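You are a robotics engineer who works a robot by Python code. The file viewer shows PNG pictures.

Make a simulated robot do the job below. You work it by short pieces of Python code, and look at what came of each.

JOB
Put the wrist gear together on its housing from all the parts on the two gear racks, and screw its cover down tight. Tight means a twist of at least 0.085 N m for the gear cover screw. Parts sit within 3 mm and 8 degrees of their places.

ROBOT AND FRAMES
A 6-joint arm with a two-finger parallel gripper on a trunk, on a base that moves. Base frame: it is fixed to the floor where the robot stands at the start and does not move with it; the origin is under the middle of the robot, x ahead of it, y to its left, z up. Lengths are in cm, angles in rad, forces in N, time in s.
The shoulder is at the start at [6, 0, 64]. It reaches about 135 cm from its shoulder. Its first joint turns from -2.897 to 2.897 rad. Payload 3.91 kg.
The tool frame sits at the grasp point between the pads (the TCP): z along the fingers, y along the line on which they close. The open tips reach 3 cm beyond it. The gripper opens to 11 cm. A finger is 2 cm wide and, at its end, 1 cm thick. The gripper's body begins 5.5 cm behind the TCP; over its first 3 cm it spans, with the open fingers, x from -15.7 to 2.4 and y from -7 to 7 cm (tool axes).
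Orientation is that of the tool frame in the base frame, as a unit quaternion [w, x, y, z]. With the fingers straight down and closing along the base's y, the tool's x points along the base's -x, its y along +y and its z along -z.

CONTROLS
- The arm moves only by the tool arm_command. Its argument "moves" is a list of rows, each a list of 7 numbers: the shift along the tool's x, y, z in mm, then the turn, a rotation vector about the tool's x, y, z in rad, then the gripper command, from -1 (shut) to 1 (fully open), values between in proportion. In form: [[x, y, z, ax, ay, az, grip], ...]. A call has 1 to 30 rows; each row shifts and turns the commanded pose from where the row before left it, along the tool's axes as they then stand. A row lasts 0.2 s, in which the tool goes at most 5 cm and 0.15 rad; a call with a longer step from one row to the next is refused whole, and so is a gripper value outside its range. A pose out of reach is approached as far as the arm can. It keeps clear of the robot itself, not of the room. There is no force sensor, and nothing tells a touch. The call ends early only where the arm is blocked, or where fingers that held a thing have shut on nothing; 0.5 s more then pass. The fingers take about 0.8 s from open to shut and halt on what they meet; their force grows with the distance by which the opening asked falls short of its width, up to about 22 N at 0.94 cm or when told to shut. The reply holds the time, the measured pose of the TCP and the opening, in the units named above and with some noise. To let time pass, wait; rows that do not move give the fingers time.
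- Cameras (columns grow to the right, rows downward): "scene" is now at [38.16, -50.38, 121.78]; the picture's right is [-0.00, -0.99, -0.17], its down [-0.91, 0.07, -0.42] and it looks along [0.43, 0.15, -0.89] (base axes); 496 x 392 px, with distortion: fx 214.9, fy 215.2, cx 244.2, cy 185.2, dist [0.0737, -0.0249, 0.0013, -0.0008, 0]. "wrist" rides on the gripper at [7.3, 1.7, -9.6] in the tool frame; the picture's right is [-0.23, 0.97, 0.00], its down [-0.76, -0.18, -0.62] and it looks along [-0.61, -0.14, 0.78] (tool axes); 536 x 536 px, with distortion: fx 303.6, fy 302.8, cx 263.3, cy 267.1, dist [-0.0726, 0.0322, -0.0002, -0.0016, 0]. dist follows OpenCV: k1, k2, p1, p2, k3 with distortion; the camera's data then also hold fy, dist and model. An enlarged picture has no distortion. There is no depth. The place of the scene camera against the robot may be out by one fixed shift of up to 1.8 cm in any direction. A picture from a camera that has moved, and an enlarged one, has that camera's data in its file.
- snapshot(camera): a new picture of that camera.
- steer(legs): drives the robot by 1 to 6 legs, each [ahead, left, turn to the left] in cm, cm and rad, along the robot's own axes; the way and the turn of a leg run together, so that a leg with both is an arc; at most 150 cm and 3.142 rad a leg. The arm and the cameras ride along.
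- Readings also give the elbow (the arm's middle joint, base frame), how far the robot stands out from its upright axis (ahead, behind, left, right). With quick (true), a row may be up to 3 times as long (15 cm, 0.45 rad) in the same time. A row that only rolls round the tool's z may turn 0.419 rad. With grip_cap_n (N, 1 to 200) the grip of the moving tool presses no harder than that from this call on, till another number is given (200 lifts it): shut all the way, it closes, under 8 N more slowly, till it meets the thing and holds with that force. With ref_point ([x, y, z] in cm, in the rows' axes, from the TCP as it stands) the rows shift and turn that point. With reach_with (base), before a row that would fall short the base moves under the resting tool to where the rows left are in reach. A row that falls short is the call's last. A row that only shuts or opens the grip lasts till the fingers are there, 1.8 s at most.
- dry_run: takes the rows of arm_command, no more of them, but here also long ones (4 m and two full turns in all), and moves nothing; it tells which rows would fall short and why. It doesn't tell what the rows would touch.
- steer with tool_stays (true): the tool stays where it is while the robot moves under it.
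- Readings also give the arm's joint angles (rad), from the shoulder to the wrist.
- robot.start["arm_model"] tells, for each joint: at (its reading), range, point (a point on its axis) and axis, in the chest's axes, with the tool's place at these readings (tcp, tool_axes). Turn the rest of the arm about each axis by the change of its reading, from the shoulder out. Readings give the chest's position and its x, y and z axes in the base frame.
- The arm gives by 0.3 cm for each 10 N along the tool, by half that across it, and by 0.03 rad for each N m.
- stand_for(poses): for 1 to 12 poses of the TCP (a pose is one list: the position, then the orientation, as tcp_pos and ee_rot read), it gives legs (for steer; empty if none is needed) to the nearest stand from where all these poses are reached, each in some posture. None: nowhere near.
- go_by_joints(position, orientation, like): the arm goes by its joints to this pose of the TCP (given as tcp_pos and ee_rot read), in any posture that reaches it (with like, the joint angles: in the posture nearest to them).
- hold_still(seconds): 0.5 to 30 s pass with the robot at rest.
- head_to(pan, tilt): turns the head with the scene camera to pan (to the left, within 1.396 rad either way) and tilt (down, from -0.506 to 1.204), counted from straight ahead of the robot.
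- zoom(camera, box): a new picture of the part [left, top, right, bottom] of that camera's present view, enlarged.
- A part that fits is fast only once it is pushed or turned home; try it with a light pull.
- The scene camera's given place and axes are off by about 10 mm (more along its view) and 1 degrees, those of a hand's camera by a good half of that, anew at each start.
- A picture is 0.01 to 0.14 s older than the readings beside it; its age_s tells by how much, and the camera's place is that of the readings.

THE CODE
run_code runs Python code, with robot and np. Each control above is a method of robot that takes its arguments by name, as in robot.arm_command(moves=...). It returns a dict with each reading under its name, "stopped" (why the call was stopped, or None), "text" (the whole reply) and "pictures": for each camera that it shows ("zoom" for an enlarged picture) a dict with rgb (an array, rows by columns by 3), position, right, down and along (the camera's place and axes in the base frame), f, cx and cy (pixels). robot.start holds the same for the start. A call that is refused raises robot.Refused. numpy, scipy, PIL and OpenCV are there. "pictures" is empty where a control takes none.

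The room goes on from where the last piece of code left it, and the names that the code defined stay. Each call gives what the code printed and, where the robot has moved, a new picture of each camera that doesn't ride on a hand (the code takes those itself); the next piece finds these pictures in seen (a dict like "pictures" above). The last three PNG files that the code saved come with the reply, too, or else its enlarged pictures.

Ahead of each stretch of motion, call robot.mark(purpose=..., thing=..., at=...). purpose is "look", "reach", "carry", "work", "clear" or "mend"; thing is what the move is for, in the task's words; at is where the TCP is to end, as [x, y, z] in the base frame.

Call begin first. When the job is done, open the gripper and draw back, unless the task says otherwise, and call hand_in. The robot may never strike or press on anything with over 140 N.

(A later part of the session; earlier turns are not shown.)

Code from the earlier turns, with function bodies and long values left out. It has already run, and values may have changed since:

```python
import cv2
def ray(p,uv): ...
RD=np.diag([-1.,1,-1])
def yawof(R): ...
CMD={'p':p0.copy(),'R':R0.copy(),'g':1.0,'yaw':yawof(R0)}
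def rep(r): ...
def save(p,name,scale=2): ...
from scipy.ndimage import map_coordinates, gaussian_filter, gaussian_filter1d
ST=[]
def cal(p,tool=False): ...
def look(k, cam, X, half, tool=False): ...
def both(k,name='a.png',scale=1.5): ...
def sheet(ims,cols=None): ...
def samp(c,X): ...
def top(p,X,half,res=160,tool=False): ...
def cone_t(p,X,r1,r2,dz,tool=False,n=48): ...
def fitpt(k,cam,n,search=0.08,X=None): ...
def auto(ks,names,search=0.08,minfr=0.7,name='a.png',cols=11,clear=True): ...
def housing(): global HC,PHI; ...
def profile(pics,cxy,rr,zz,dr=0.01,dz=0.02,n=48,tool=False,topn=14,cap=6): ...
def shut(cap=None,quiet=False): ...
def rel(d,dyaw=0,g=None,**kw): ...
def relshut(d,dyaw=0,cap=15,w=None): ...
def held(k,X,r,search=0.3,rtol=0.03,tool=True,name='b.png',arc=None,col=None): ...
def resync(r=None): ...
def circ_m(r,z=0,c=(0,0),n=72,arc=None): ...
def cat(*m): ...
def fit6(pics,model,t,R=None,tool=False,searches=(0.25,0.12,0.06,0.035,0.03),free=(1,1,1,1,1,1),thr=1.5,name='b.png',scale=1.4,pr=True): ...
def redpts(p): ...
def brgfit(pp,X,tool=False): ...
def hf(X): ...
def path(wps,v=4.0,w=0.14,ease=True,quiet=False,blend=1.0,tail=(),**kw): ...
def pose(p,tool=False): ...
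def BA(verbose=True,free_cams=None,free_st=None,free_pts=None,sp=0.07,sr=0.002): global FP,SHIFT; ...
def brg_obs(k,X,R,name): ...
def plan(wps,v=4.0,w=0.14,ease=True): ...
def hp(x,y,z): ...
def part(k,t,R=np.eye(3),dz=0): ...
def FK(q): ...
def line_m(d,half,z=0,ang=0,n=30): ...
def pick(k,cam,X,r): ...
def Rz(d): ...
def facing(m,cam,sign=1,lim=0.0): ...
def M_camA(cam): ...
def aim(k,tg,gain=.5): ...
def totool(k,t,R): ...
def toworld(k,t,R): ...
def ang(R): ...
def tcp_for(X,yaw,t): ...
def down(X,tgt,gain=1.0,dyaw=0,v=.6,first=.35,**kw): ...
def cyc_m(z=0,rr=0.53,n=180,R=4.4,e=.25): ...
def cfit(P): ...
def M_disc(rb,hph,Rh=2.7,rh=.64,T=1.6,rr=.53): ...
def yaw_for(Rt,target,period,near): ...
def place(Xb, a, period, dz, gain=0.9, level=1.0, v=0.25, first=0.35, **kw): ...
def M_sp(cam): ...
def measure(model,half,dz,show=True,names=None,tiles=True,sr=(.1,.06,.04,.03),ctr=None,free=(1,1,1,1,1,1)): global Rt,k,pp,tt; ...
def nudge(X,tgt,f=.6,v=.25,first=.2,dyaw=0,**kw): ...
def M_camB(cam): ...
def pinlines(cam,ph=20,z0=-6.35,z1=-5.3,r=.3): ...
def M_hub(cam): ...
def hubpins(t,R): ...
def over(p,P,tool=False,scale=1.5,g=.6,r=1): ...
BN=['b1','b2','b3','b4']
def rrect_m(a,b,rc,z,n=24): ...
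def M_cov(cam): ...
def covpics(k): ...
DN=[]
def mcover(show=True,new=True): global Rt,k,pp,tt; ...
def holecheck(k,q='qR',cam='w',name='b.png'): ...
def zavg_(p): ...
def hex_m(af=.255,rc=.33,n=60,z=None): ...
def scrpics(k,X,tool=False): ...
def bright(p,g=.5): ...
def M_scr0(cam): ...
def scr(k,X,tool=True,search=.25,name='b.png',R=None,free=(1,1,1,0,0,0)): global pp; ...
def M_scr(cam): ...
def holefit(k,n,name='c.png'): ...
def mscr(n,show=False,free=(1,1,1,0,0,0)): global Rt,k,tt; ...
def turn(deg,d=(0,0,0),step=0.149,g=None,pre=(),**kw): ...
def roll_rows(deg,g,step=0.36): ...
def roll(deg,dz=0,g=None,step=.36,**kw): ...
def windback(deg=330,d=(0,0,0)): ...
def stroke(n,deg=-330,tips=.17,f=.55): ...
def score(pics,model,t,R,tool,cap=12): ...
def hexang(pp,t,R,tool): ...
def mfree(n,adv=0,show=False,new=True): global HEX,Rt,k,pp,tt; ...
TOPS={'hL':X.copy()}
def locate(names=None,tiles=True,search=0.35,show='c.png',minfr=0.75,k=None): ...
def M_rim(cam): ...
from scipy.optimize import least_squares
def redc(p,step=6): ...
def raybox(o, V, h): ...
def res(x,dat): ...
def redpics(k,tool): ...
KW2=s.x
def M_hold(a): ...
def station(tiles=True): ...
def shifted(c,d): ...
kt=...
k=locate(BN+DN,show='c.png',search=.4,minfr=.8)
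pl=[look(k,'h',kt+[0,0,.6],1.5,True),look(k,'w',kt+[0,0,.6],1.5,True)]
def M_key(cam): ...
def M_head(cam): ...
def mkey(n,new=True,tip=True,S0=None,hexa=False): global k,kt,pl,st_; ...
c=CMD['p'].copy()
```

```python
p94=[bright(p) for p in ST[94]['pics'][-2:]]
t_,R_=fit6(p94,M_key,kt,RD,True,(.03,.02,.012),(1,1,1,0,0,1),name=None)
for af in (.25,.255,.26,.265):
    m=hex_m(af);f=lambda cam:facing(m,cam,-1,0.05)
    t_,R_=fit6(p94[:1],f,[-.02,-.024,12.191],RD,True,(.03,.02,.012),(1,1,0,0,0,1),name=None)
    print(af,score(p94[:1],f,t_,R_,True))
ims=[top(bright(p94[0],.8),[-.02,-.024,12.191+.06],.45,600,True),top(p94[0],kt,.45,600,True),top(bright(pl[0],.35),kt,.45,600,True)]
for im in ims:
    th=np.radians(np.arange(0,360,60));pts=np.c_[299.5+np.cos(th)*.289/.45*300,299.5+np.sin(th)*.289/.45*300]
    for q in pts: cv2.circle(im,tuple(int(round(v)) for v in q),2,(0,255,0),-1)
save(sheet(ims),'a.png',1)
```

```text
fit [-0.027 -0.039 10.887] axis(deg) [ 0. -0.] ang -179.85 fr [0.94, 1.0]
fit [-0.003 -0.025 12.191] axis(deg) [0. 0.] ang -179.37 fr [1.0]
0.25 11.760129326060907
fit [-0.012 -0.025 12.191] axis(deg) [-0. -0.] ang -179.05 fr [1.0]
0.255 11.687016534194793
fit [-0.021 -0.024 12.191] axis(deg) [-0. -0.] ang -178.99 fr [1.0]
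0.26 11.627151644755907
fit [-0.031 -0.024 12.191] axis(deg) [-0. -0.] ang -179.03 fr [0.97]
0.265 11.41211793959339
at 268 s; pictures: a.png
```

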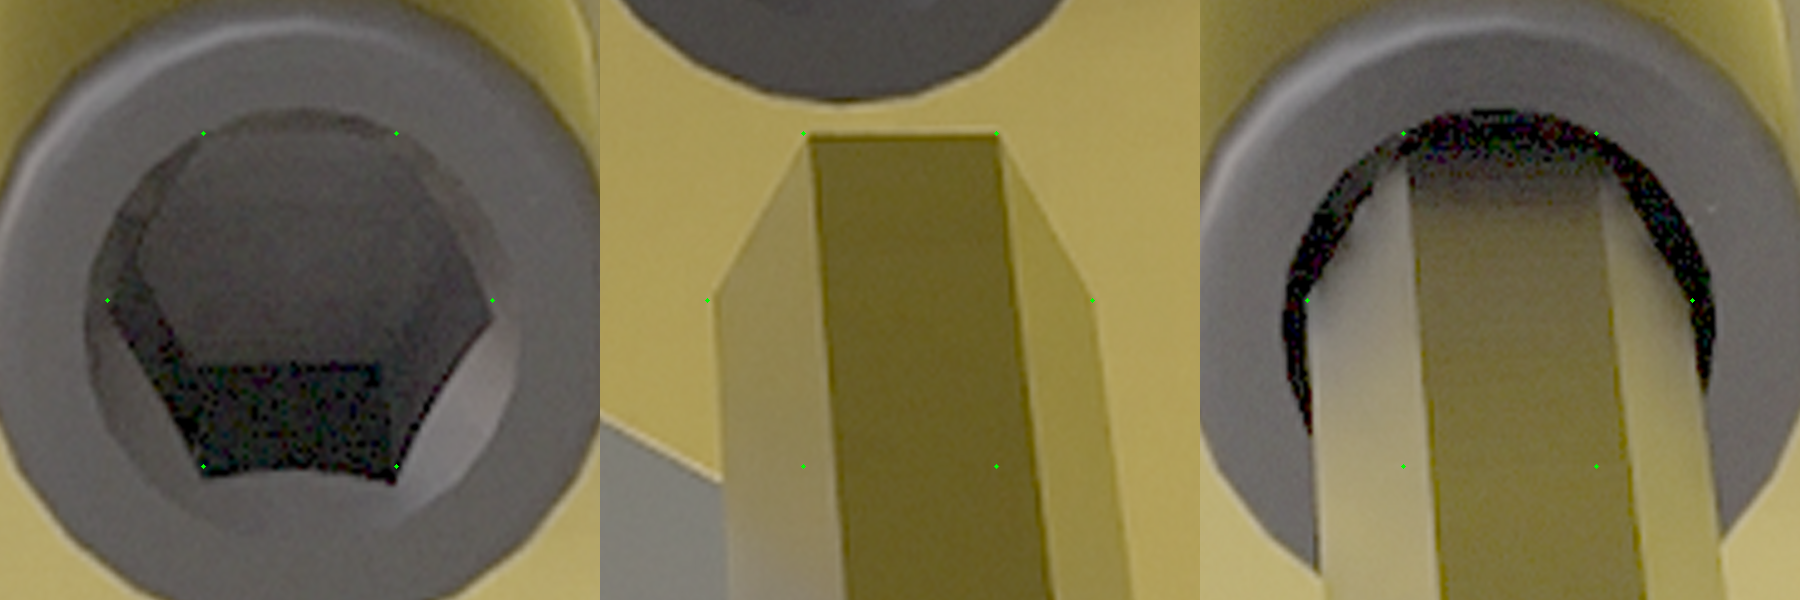

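```python
robot.mark(purpose='work',thing='near cover screw',at=[float(TOPS['hR'][0]),float(TOPS['hR'][1]),103.9])
r=turn(-8,(-.02,-.08,0),step=.03)
D=mkey('hR',tip=False)
```

```text
t 269.9 tcp [60.62, -39.97, 104.1] yaw 86.76 err [0.099 0.034 0.527] roterr [ 0.078 -0.084  0.714] w 1.52 j7 -2.149 stop None
st 98 [0.065 0.147 0.097] [-0.261  0.067  0.131] vs cmd [0.164 0.181 0.624] n 11 rms 0.53
pose [ 60.685 -39.823 104.197] yaw 86.89 tilt [ 0.016 -0.182]
fit [-0.022 -0.032 10.842] axis(deg) [-0. -0.] ang 180.00 fr [0.8, 0.49]
tip - socket (world) [ 0.003  0.007 -0.042] socket world [ 60.721 -39.837  93.355] hex in tool 0
at 270 s; pictures: scene, b.png
```

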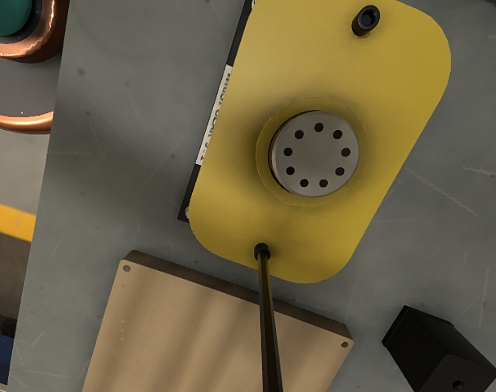

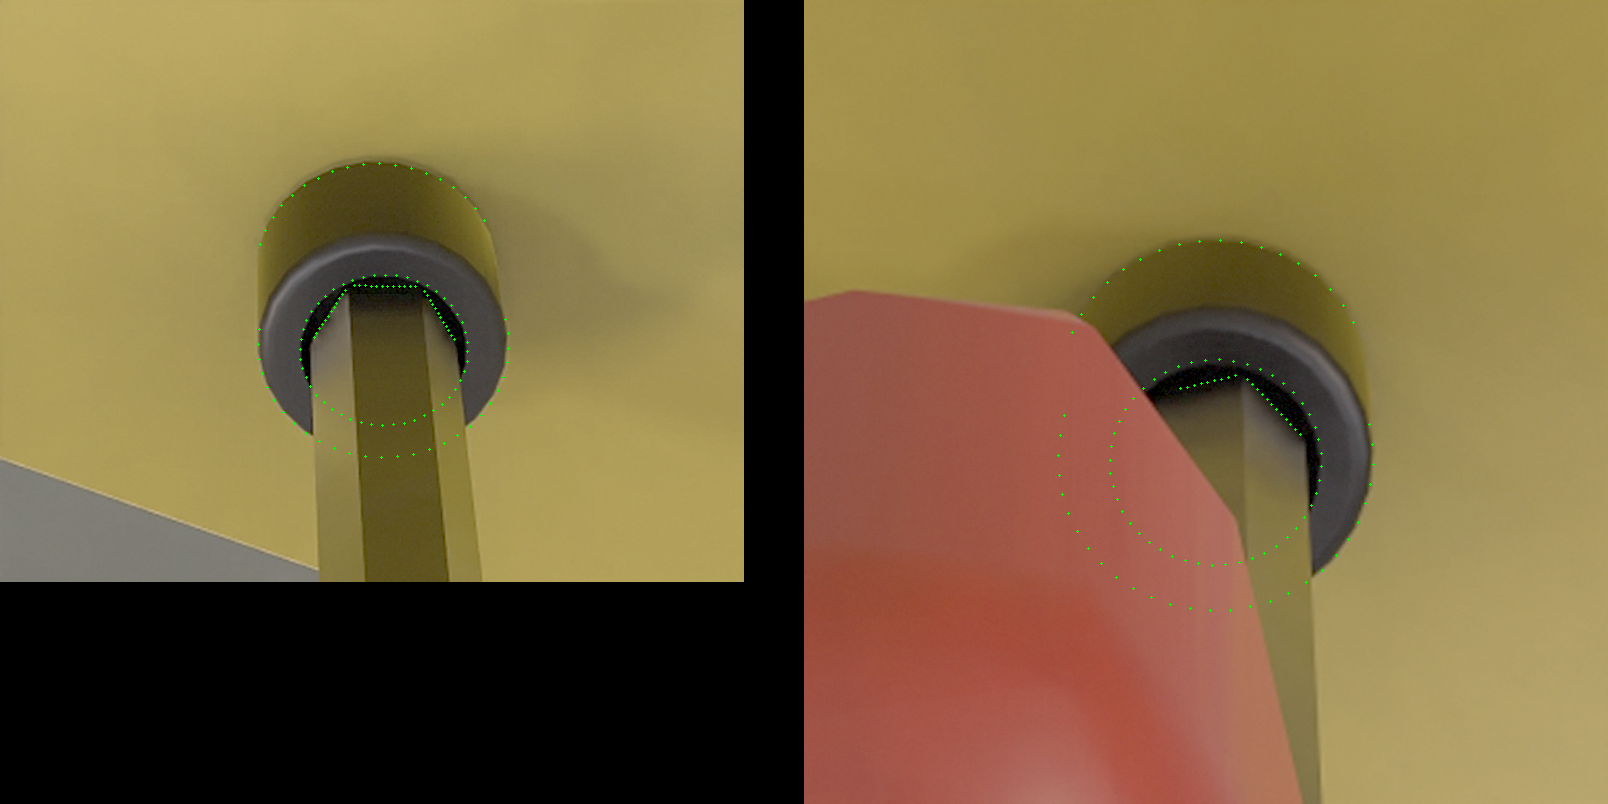

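```python
def outline(p,t,z=.6,a0=-75,a1=75):
    c=cal(p,True);cam=np.array(c['position'])-t;a=np.degrees(np.arctan2(cam[1],cam[0]));a=180 if abs(a)>90 else 0
    th=np.radians(a+np.arange(a0,a1,1.));rs=np.arange(.44,.56,.001);N=np.c_[np.cos(th),np.sin(th),0*th]
    I,ok=samp(c,t+[0,0,z]+N[:,None]*rs[None,:,None]);g=gaussian_filter1d(I.sum(2),5,axis=1,order=1)
    w=np.maximum(g-g.max(1,keepdims=True)*.7,0);return np.degrees(th),(w*rs).sum(1)/w.sum(1)
def facet(p,t,ns=(16,18,20,22,24),**kw):
    th,r_=outline(p,t,**kw);r_=r_-gaussian_filter1d(r_,9,mode='nearest');r_=np.clip(r_,-.006,.006);out=[]
    for n in ns:
        z=(r_*np.exp(1j*n*np.radians(th))).mean()*2;out.append((n,round(abs(z)*1e3,1),round(float(np.degrees(np.angle(z))/n),1)))
    return out
for kk,t0 in ((94,[-.02,-.024,12.191]),(95,[-.018,.065,11.065]),(96,[-.086,-.028,10.93]),(97,[-.019,-.034,10.839]),(98,[-.022,-.032,10.842])):
    print(kk,[[tuple(map(float,q)) for q in facet(p,np.array(t0),a0=-55,a1=65)] for p in ST[kk]['pics'][-2:]])
save(sheet([bright(ST[kk]['pics'][-1],.45)['rgb'][140:420,150:400] for kk in (97,98)]),'a.png',3.5)
```

```text
94 [[(16.0, 0.5, -1.2), (18.0, 0.5, -4.4), (20.0, 1.0, -0.2), (22.0, 1.6, 2.1), (24.0, 0.6, 1.4)], [(16.0, 0.4, -1.6), (18.0, 1.2, -3.7), (20.0, 1.1, -5.9), (22.0, 0.2, -7.2), (24.0, 1.7, 0.1)]]
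95 [[(16.0, 0.9, 4.5), (18.0, 1.1, 9.5), (20.0, 0.2, -7.2), (22.0, 1.3, 2.4), (24.0, 0.7, 3.1)], [(16.0, 1.4, -10.6), (18.0, 1.4, -9.5), (20.0, 1.7, 6.2), (22.0, 1.9, 5.3), (24.0, 0.3, 5.1)]]
96 [[(16.0, 0.7, 7.4), (18.0, 1.1, -8.2), (20.0, 0.6, -1.4), (22.0, 1.4, 2.2), (24.0, 0.8, -0.3)], [(16.0, 0.7, -2.5), (18.0, 1.1, -2.3), (20.0, 0.8, 7.1), (22.0, 1.1, 6.5), (24.0, 1.5, -0.2)]]
97 [[(16.0, 1.4, 6.0), (18.0, 1.7, -9.8), (20.0, 1.2, -7.0), (22.0, 0.0, -7.9), (24.0, 1.4, -1.8)], [(16.0, 0.4, -7.4), (18.0, 0.7, 4.7), (20.0, 0.8, 3.6), (22.0, 0.8, -5.1), (24.0, 0.9, -3.2)]]
98 [[(16.0, 1.4, 8.4), (18.0, 1.8, -8.3), (20.0, 1.7, -3.1), (22.0, 0.6, -0.4), (24.0, 1.2, -7.4)], [(16.0, 1.5, 2.2), (18.0, 1.1, 0.3), (20.0, 1.9, -1.5), (22.0, 0.6, 2.4), (24.0, 1.0, 6.2)]]
at 270 s; pictures: a.png
```

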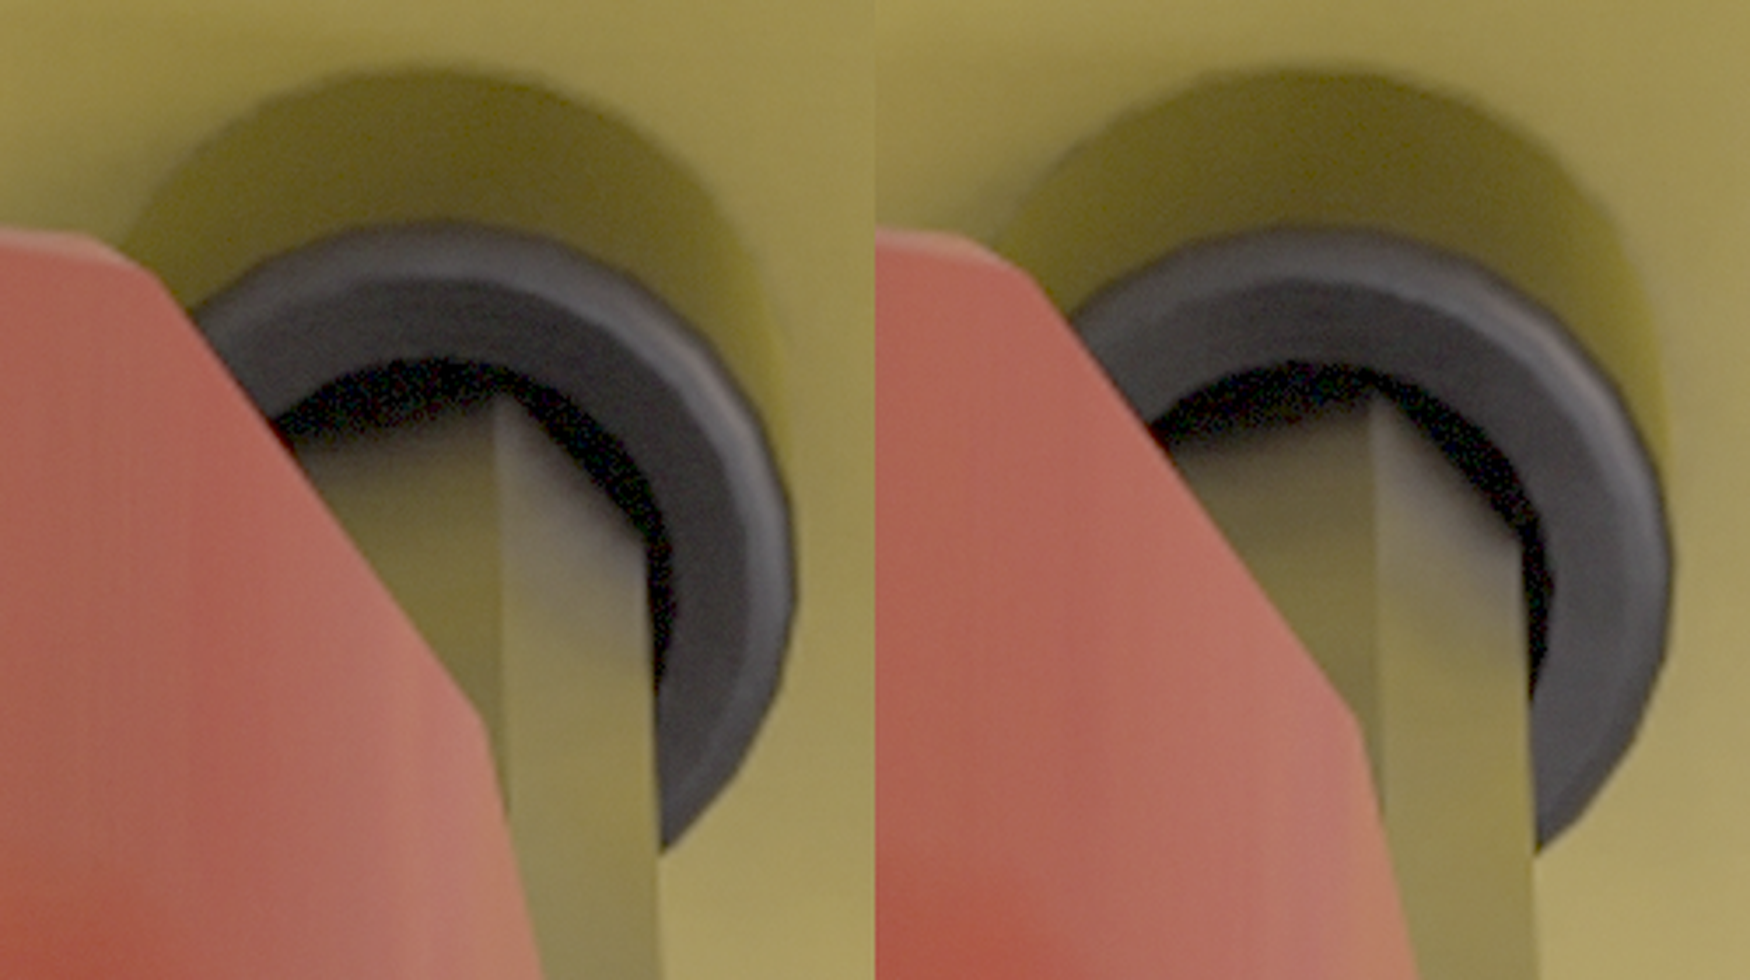

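```python
r=turn(-32,(0,0,0),step=.05)
D=mkey('hR',tip=False)
```

```text
t 272.8 tcp [60.52, -40.04, 103.99] yaw 54.51 err [-0.001 -0.036  0.417] roterr [ 0.258 -0.254  0.468] w 1.52 j7 -1.59 stop None
st 99 [ 0.149  0.165 -0.057] [-0.208  0.19   0.227] vs cmd [0.148 0.128 0.359] n 11 rms 0.54
pose [ 60.669 -39.875 103.933] yaw 54.74 tilt [0.062 0.052]
fit [-0.047 -0.024 10.588] axis(deg) [-0. -0.] ang 180.00 fr [0.73, 0.42]
tip - socket (world) [-0.002 -0.021 -0.296] socket world [ 60.727 -39.841  93.345] hex in tool 0
at 273 s; pictures: scene, b.png
```

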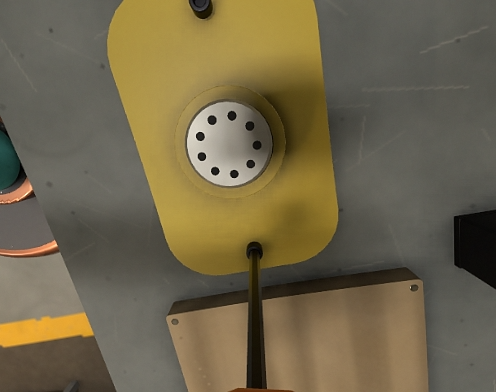

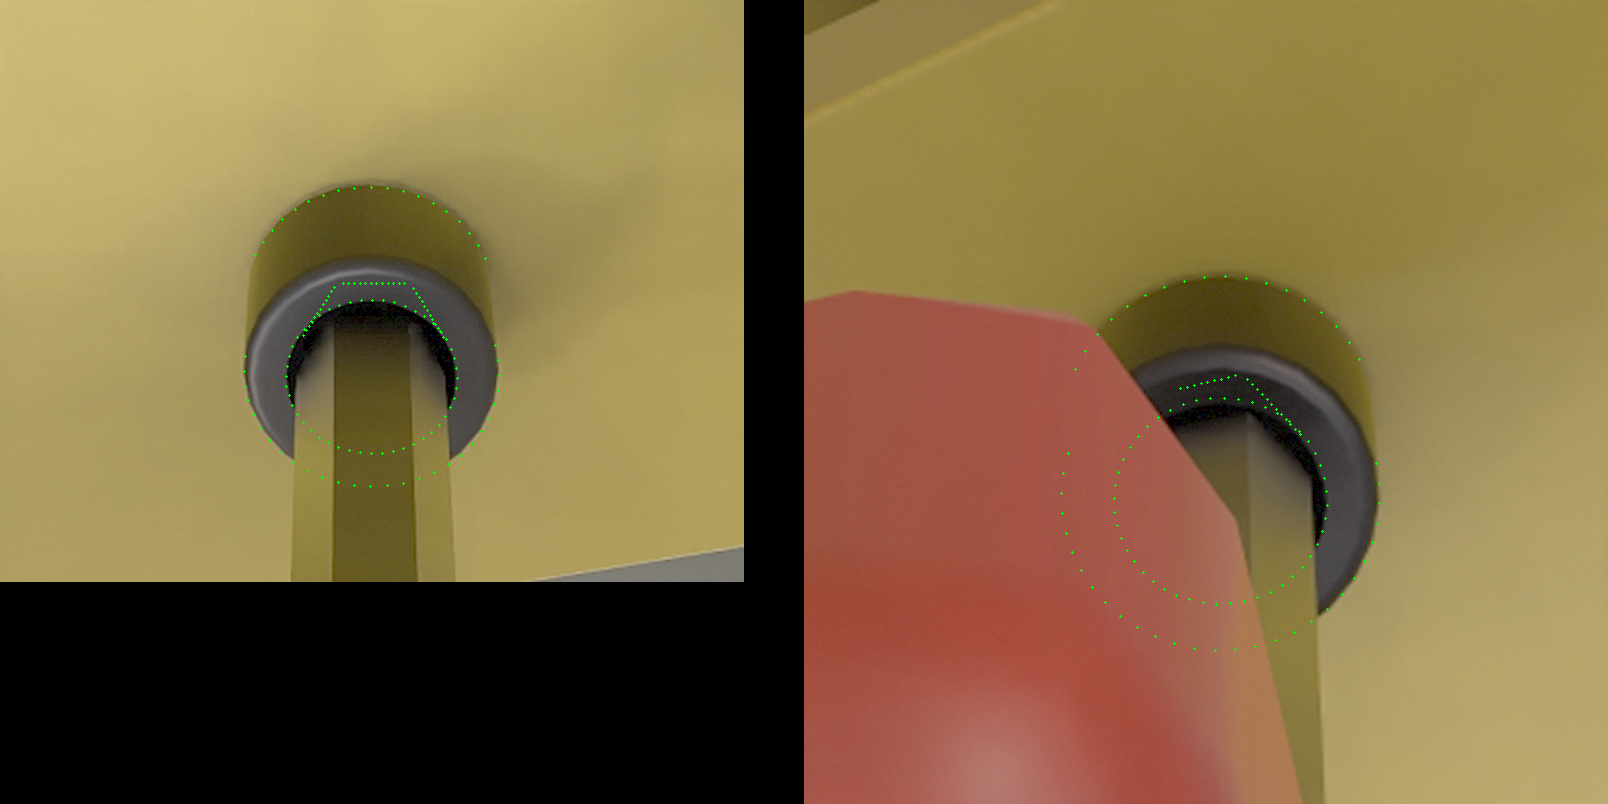

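```python
HD=np.r_[KW2[6:10]];HX=np.r_[0,0,.45,0,0,0]
def handle(k):
    dd=[]
    for p in ST[k]['pics']:
        if p['cam']=='w' and 800<p['f']<1300:
            uv=redc(p,8)
            if len(uv)>10:
                c=cal(p,True);o=np.array(c['position']);V=ray(c,uv);X=o+V*((.45-o[2])/V[:,2])[:,None]
                i=(abs(X[:,0])<5)&(abs(X[:,1])<2.2)&((X[:,0]>1.4)|(X[:,1]<-.3))
                if i.sum()>5: dd.append((o,V[i]))
    s=least_squares(lambda x:res(np.r_[x[0],x[1],.45,0,0,x[2],HD],dd),[0,0,0.],loss='cauchy',f_scale=.03,x_scale=.1)
    print('handle in hand: xy',s.x[:2],'lag %.2f deg'%-np.degrees(s.x[2]),'res %.3f'%np.median(abs(s.fun)),'wrist lag %.2f'%((yawof(ST[k]['R'])-yawof(ST[k]['cmd'][1])+180)%360-180),'w',ST[k]['w']);return -np.degrees(s.x[2])
for kk in (94,96,97,98,99): handle(kk)
r=turn(-85,(0,0,-.09),step=.149,grip_cap_n=14)
D=mkey('hR',tip=False,S0=st_);handle(k);both(k)
```

```text
handle in hand: xy [-0.024  0.008] lag 0.13 deg res 0.012 wrist lag 0.59 w 1.52
handle in hand: xy [-0.022  0.009] lag 0.16 deg res 0.011 wrist lag 0.54 w 1.52
handle in hand: xy [-0.02   0.009] lag 0.15 deg res 0.011 wrist lag 0.54 w 1.52
handle in hand: xy [-0.022  0.013] lag 0.25 deg res 0.012 wrist lag 0.85 w 1.52
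handle in hand: xy [-0.018  0.01 ] lag 0.40 deg res 0.010 wrist lag 0.70 w 1.52
t 275.5 tcp [60.55, -40.08, 103.96] yaw -30.74 err [ 0.029 -0.076  0.477] roterr [0.362 0.019 0.213] w 1.56 j7 -0.099 stop None
bad [((100, 'w', 'b1'), 3.2)]
st 100 [ 0.087  0.117 -0.089] [-0.148  0.042  0.166] vs cmd [0.116 0.041 0.388] n 22 rms 0.95
pose [ 60.637 -39.963 103.871] yaw -30.58 tilt [-0.062  0.214]
fit [-0.134  0.094 10.451] axis(deg) [0. 0.] ang 180.00 fr [0.61, 0.41]
tip - socket (world) [-0.156 -0.056 -0.433] socket world [ 60.789 -39.911  93.42 ] hex in tool 0
handle in hand: xy [-0.012 -0.025] lag 0.22 deg res 0.010 wrist lag 0.38 w 1.56
at 276 s; pictures: scene, b.png, a.png
```

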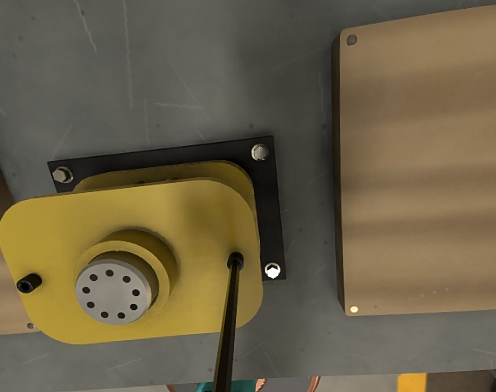

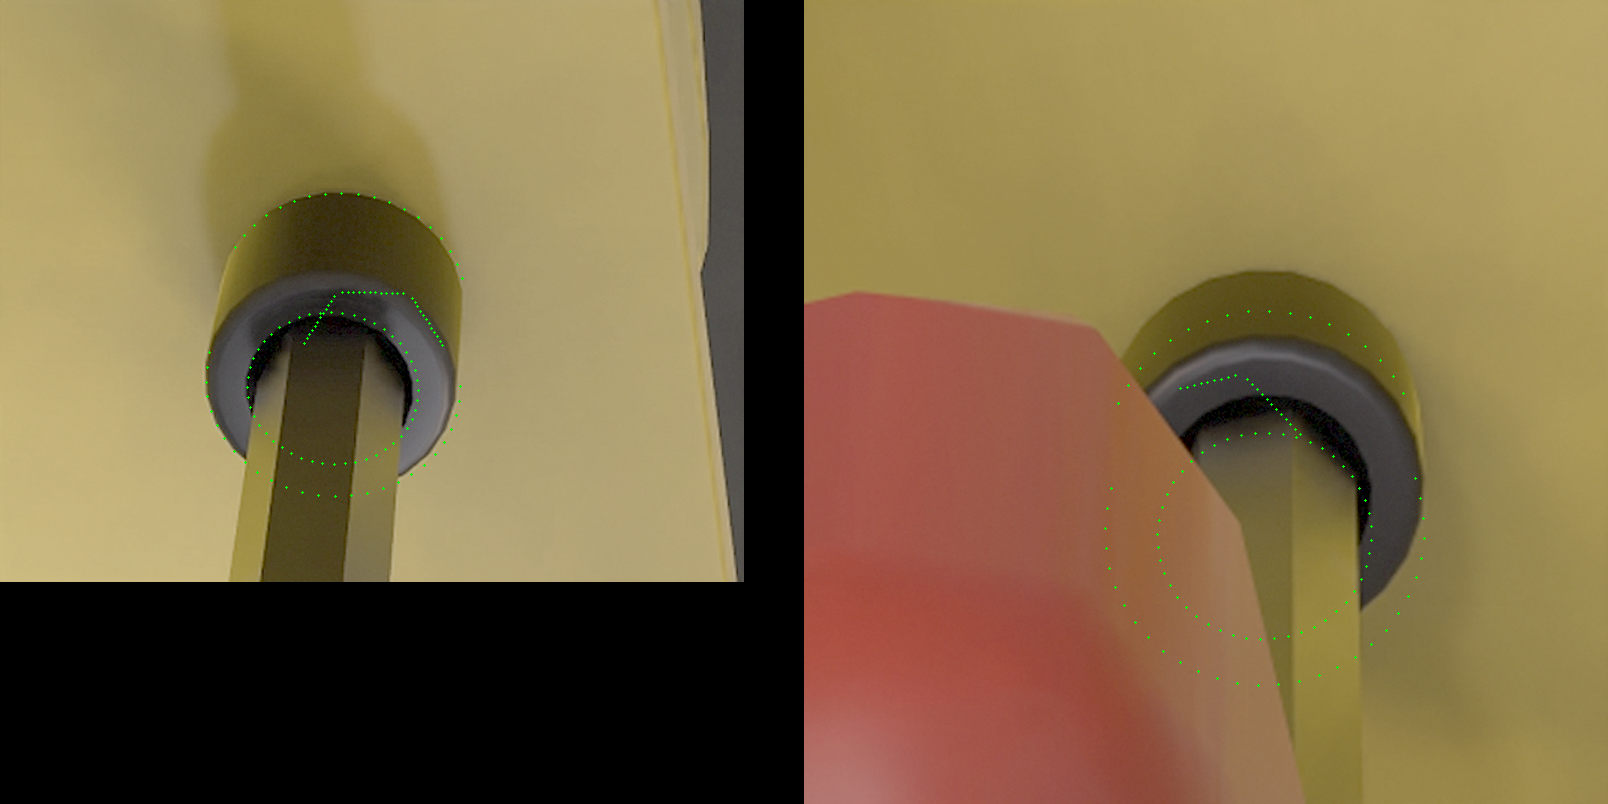

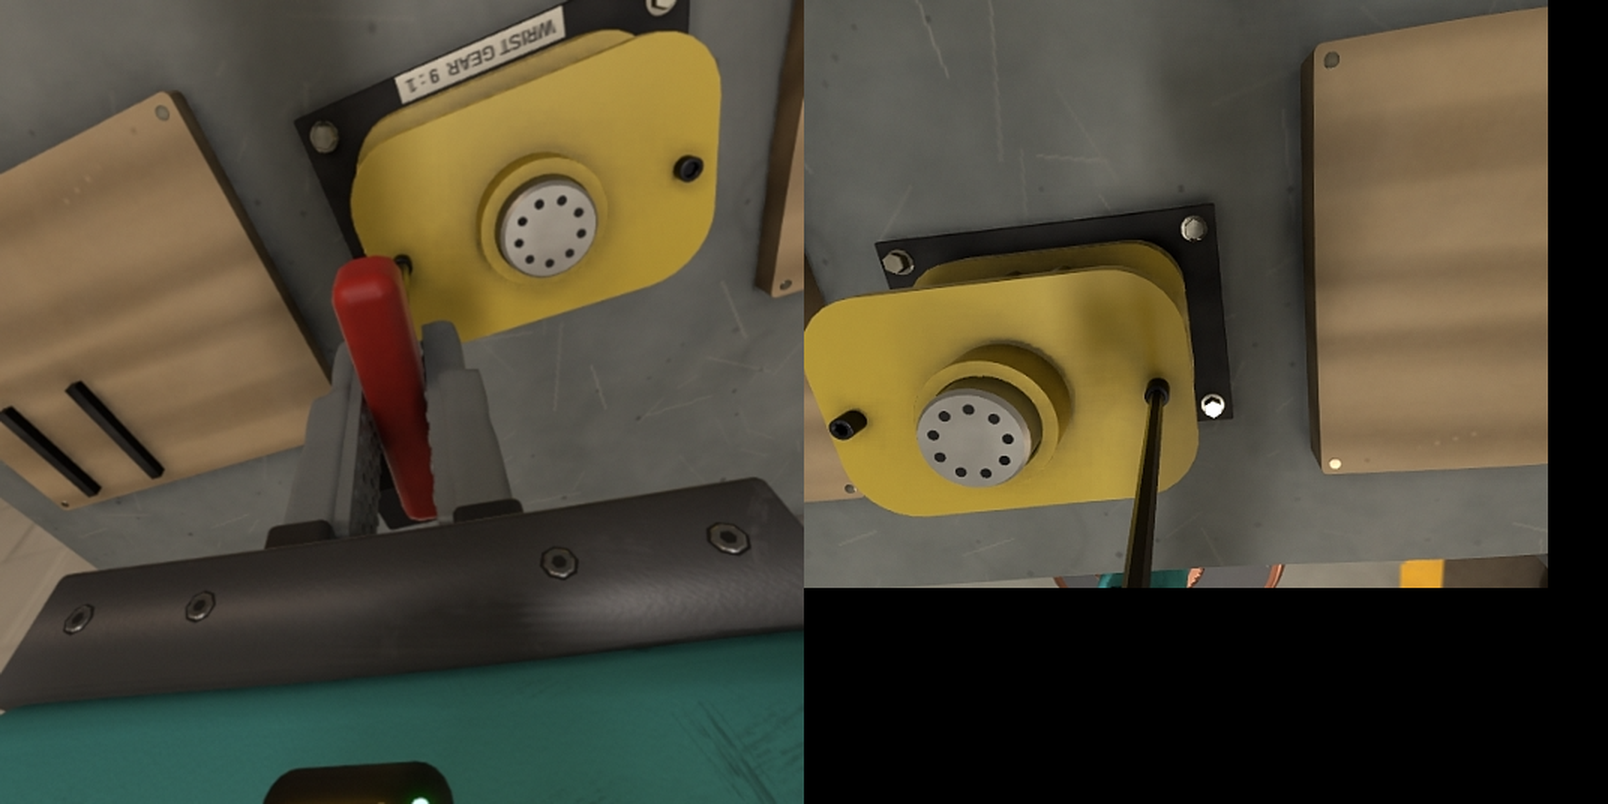

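```python
def M_in(cam):
    P,N=M_scr0(cam);v=cam[:2]/np.linalg.norm(cam[:2]);al=P[:,:2]@v;cr=P[:,:2]@[-v[1],v[0]]
    i=~((al<0)&(abs(cr)<.34))
    if cam[2]>15: T=P@RD.T;i&=(T[:,1]>-.15)|(T[:,0]>.35)
    return P[i],N[i]
def min_(n,new=True):
    global k,st_,pl
    if new:
        k=locate(BN+DN,show=None,search=.4,minfr=.8)
        pl=[look(k,'h',kt,1.1,True),look(k,'w',kt,1.1,True)]
    pb=[bright(p) for p in pl];t0=totool(k,TOPS[n],np.eye(3))[0]
    c=[t0+[a,b,z] for a in np.arange(-.06,.061,.02) for b in np.arange(-.06,.061,.02) for z in np.arange(-.06,.121,.03)]
    t0=c[int(np.argmax([score(pb,M_in,q,RD,True) for q in c]))]
    st_,_=fit6(pb,M_in,t0,RD,True,(.03,.02,.015),(1,1,1,0,0,0),name='b.png')
    print('depth %.3f'%(kt[2]-st_[2]),'socket world',toworld(k,st_,RD)[0]);return handle(k)
min_('hR',False)
for a in (25,15,15):
    r=turn(-a,(0,0,0),step=.12);lag=min_('hR')
    if lag>.7 or r['grip_width']>1.62: break
```

```text
fit [-0.055  0.113 10.57 ] axis(deg) [0. 0.] ang 180.00 fr [0.88, 1.0]
depth 0.314 socket world [ 60.731 -39.854  93.301]
handle in hand: xy [-0.012 -0.025] lag 0.22 deg res 0.010 wrist lag 0.38 w 1.56
t 276.9 tcp [60.56, -40.04, 103.95] yaw -55.28 err [ 0.039 -0.036  0.467] roterr [ 0.304 -0.161  0.672] w 1.56 j7 0.332 stop None
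st 101 [ 0.082  0.117 -0.093] [-0.284  0.089  0.05 ] vs cmd [0.121 0.08  0.374] n 22 rms 1.08
pose [ 60.642 -39.923 103.857] yaw -55.23 tilt [0.071 0.021]
fit [ 0.012  0.099 10.57 ] axis(deg) [ 0. -0.] ang -180.00 fr [0.85, 1.0]
depth 0.314 socket world [ 60.729 -39.853  93.288]
handle in hand: xy [-0.029 -0.037] lag 0.18 deg res 0.010 wrist lag 0.72 w 1.56
t 278.1 tcp [60.59, -40.11, 103.9] yaw -70.46 err [ 0.069 -0.106  0.417] roterr [0.32  0.054 0.492] w 1.56 j7 0.593 stop None
bad [((102, 'hC', 'b1'), 3.0)]
st 102 [ 0.099  0.192 -0.046] [-0.275  0.091  0.234] vs cmd [0.168 0.086 0.37 ] n 21 rms 1.36
pose [ 60.689 -39.918 103.854] yaw -70.23 tilt [-0.147  0.044]
fit [ 0.033  0.082 10.569] axis(deg) [ 0. -0.] ang -180.00 fr [0.83, 1.0]
depth 0.315 socket world [ 60.728 -39.851  93.285]
handle in hand: xy [-0.034 -0.035] lag 0.26 deg res 0.010 wrist lag 0.73 w 1.56
t 279.4 tcp [60.5, -40.02, 103.82] yaw -85.86 err [-0.021 -0.016  0.337] roterr [ 0.497 -0.307  0.089] w 1.56 j7 0.86 stop None
bad [((103, 'hC', 'd3'), 3.1)]
st 103 [0.127 0.063 0.04 ] [-0.303  0.115  0.116] vs cmd [0.106 0.046 0.377] n 16 rms 1.22
pose [ 60.627 -39.957 103.86 ] yaw -85.75 tilt [0.191 0.195]
fit [ 0.065  0.074 10.559] axis(deg) [0. 0.] ang 180.00 fr [0.8, 1.0]
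depth 0.325 socket world [ 60.731 -39.851  93.302]
handle in hand: xy [-0.042 -0.037] lag 0.29 deg res 0.010 wrist lag 0.21 w 1.56
at 279 s; pictures: scene, b.png
```

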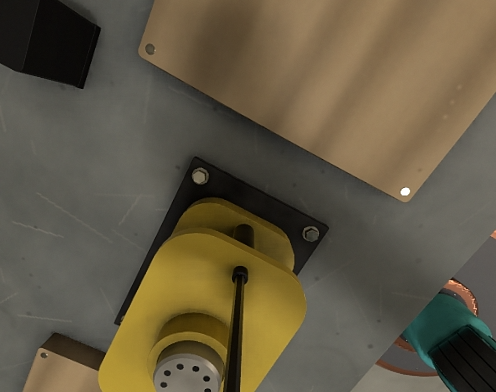

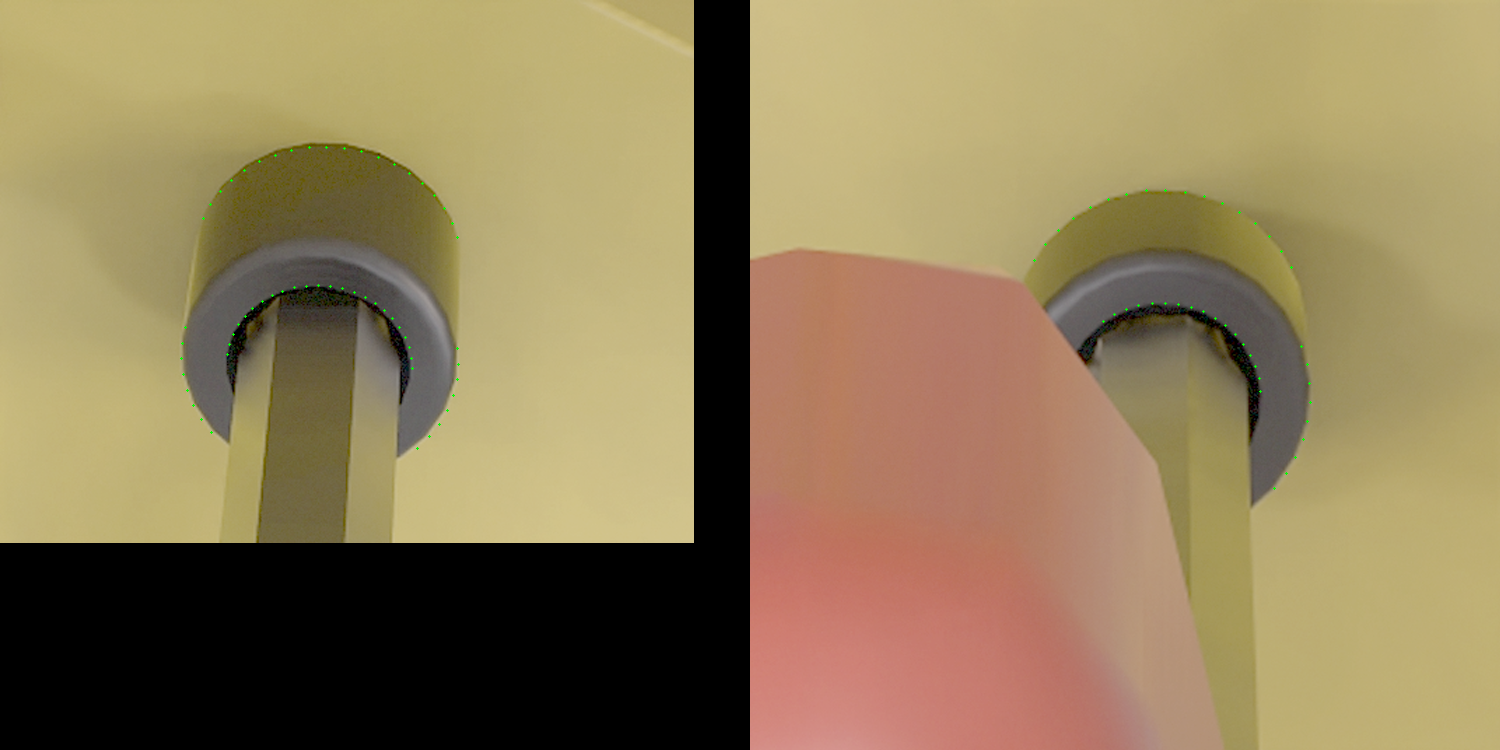

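```python
for a in (20,20,20):
    r=turn(-a,(0,0,0),step=.12);lag=min_('hR')
    if lag>.7 or r['grip_width']>1.62: break
```

```text
t 280.6 tcp [60.48, -39.98, 103.81] yaw -105.37 err [-0.041  0.024  0.327] roterr [ 0.185 -0.435  0.589] w 1.56 j7 1.203 stop None
bad [((104, 'hC', 'd5'), 4.1)]
st 104 [0.135 0.05  0.039] [-0.295  0.21   0.162] vs cmd [0.094 0.074 0.366] n 12 rms 1.07
pose [ 60.615 -39.93  103.849] yaw -105.20 tilt [ 0.224 -0.107]
fit [ 0.113  0.049 10.565] axis(deg) [ 0. -0.] ang 180.00 fr [0.77, 0.98]
depth 0.319 socket world [ 60.733 -39.854  93.284]
handle in hand: xy [-0.049 -0.032] lag 0.77 deg res 0.011 wrist lag 0.75 w 1.56
at 281 s; pictures: scene, b.png
```

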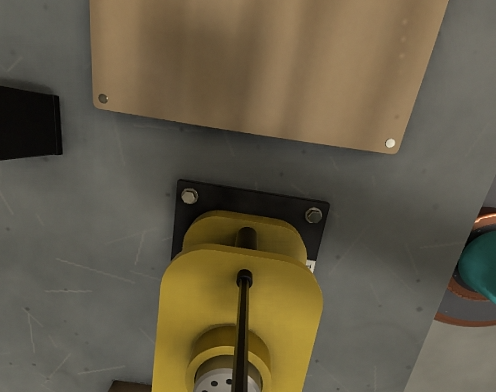

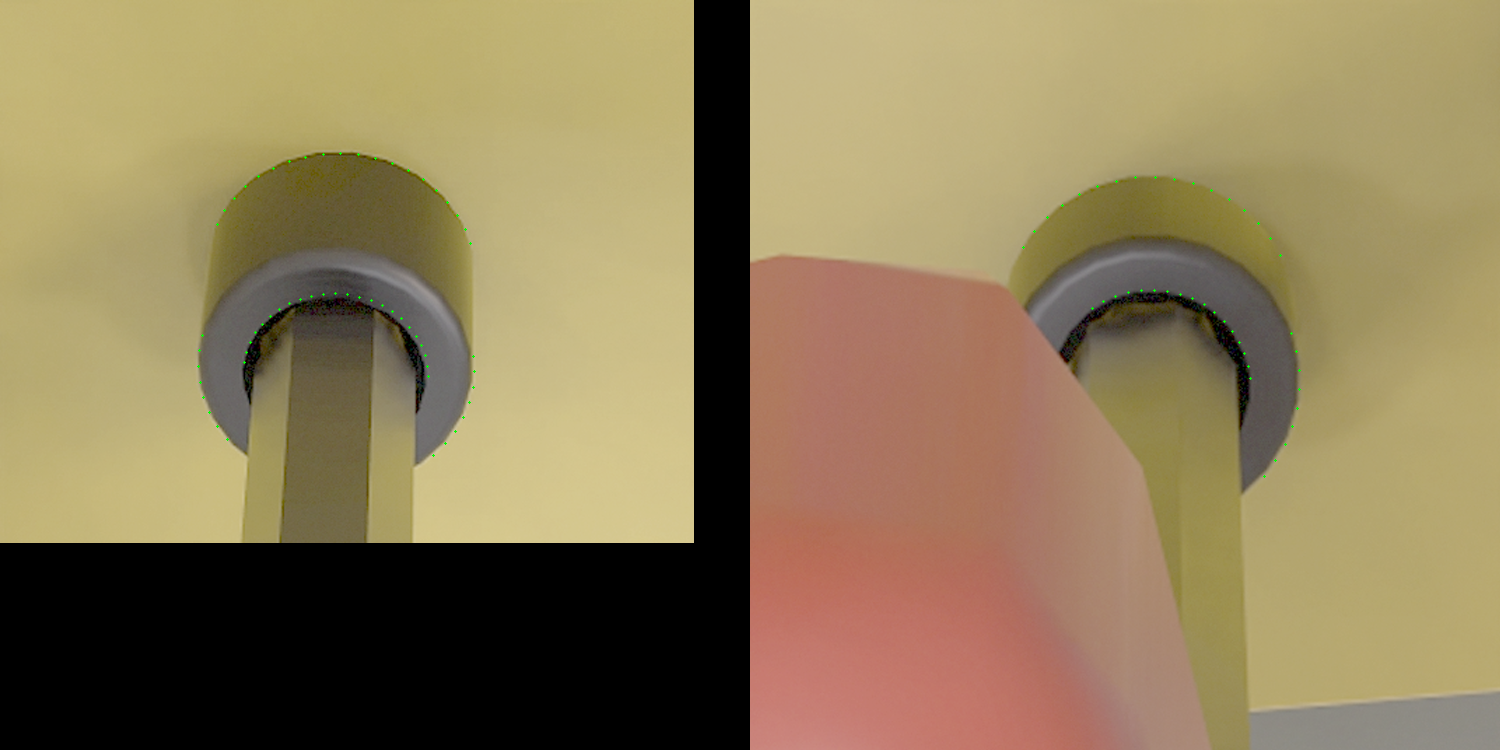

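```python
r=turn(-12,(0,0,0),step=.1);lag=min_('hR')
```

```text
t 281.6 tcp [60.53, -40.0, 103.81] yaw -116.91 err [0.009 0.004 0.327] roterr [ 0.157 -0.039  1.042] w 1.56 j7 1.405 stop None
bad [((105, 'hC', 'd3'), 3.3)]
st 105 [0.141 0.051 0.028] [-0.246  0.175  0.163] vs cmd [0.15  0.054 0.354] n 12 rms 0.87
pose [ 60.671 -39.949 103.838] yaw -116.75 tilt [-0.137 -0.089]
fit [ 0.136  0.023 10.564] axis(deg) [ 0. -0.] ang -180.00 fr [0.9, 0.98]
depth 0.319 socket world [ 60.728 -39.854  93.273]
handle in hand: xy [-0.052 -0.031] lag 1.09 deg res 0.011 wrist lag 1.20 w 1.56
at 282 s; pictures: scene, b.png
```

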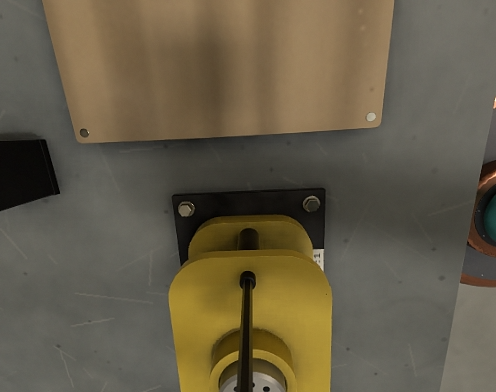

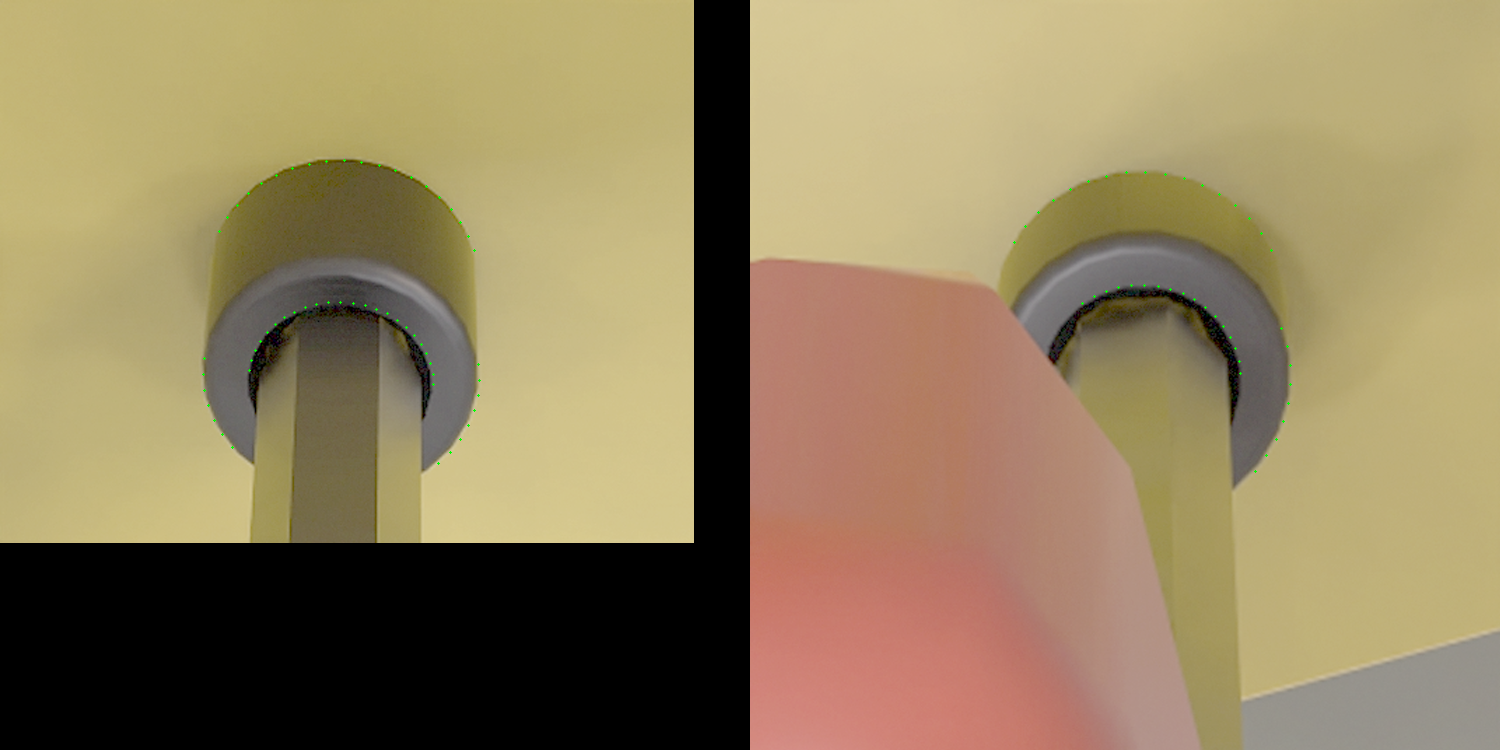

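```python
r=turn(-14,(0,0,0),step=.1);lag=min_('hR')
```

```text
t 282.8 tcp [60.85, -39.95, 103.82] yaw -130.87 err [0.329 0.054 0.337] roterr [0.058 0.151 1.089] w 1.59 j7 1.651 stop None
bad [((106, 'hC', 'd3'), 3.5), ((106, 'hC', 'd5'), 3.2), ((106, 'hC', 'd4'), 3.2)]
st 106 [-0.112  0.03   0.015] [-0.166  0.211  0.148] vs cmd [0.217 0.083 0.352] n 15 rms 1.19
pose [ 60.738 -39.92  103.835] yaw -130.72 tilt [-0.363 -0.11 ]
fit [ 0.105 -0.011 10.561] axis(deg) [ 0. -0.] ang -180.00 fr [0.97, 1.0]
depth 0.323 socket world [ 60.732 -39.854  93.274]
handle in hand: xy [-0.037 -0.031] lag 2.16 deg res 0.011 wrist lag 1.24 w 1.59
at 283 s; pictures: scene, b.png
```

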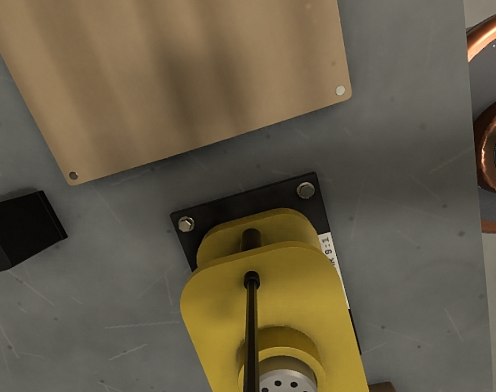

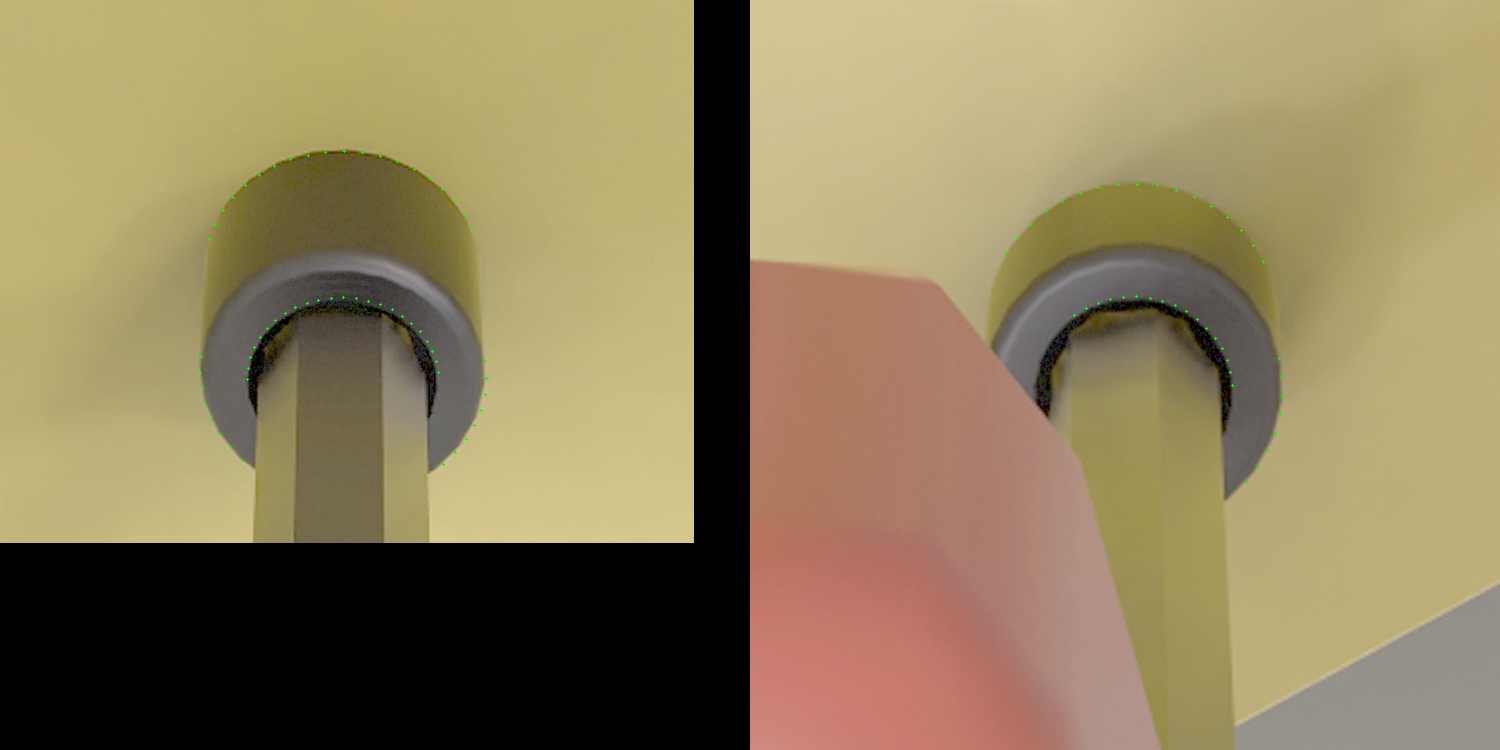

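```python
TOPS['hR']=toworld(k,st_,RD)[0];kt=np.r_[st_[:2],kt[2]]
robot.mark(purpose='carry',thing='hex key',at=[float(TOPS['hL'][0]),float(TOPS['hL'][1]),103.85])
c=CMD['p'].copy();y=CMD['yaw']
r=path([(c+[.05,0,.12],y+4,None),(c+[.05,0,1.9],None,None)],v=.5,w=.04)
k=locate(BN+DN,show=None,search=.4,minfr=.8)
pl=[look(k,'h',kt+[0,0,.8],1.4,True),look(k,'w',kt+[0,0,.8],1.4,True)]
D=mkey('hR',new=False,hexa=True);handle(k)
```

```text
t 284.7 tcp [60.66, -39.89, 105.62] yaw -127.54 err [0.089 0.114 0.237] roterr [ 0.153 -0.053  0.419] w 1.56 j7 1.592 stop None
bad [((107, 'hC', 'd0'), 4.0), ((107, 'hC', 'd8'), 4.0), ((107, 'hC', 'd1'), 4.0), ((107, 'hC', 'd2'), 3.7), ((107, 'hC', 'd3'), 3.3)]
st 107 [ 0.038  0.045 -0.046] [-0.358  0.253  0.277] vs cmd [0.127 0.159 0.191] n 18 rms 1.68
pose [ 60.698 -39.845 105.574] yaw -127.26 tilt [-0.201 -0.205]
fit [ 0.1   -0.048 10.858] axis(deg) [-0.  0.] ang 180.00 fr [1.0, 1.0]
fit [ 0.078  0.039 12.302] axis(deg) [ 0. -0.] ang -180.00 fr [0.94, 0.88]
tip - socket (world) [-0.051  0.076  1.444] socket world [ 60.733 -39.851  93.272] hex in tool 38.0
handle in hand: xy [-0.033  0.008] lag 1.55 deg res 0.013 wrist lag 0.70 w 1.56
at 285 s; pictures: scene, b.png
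```

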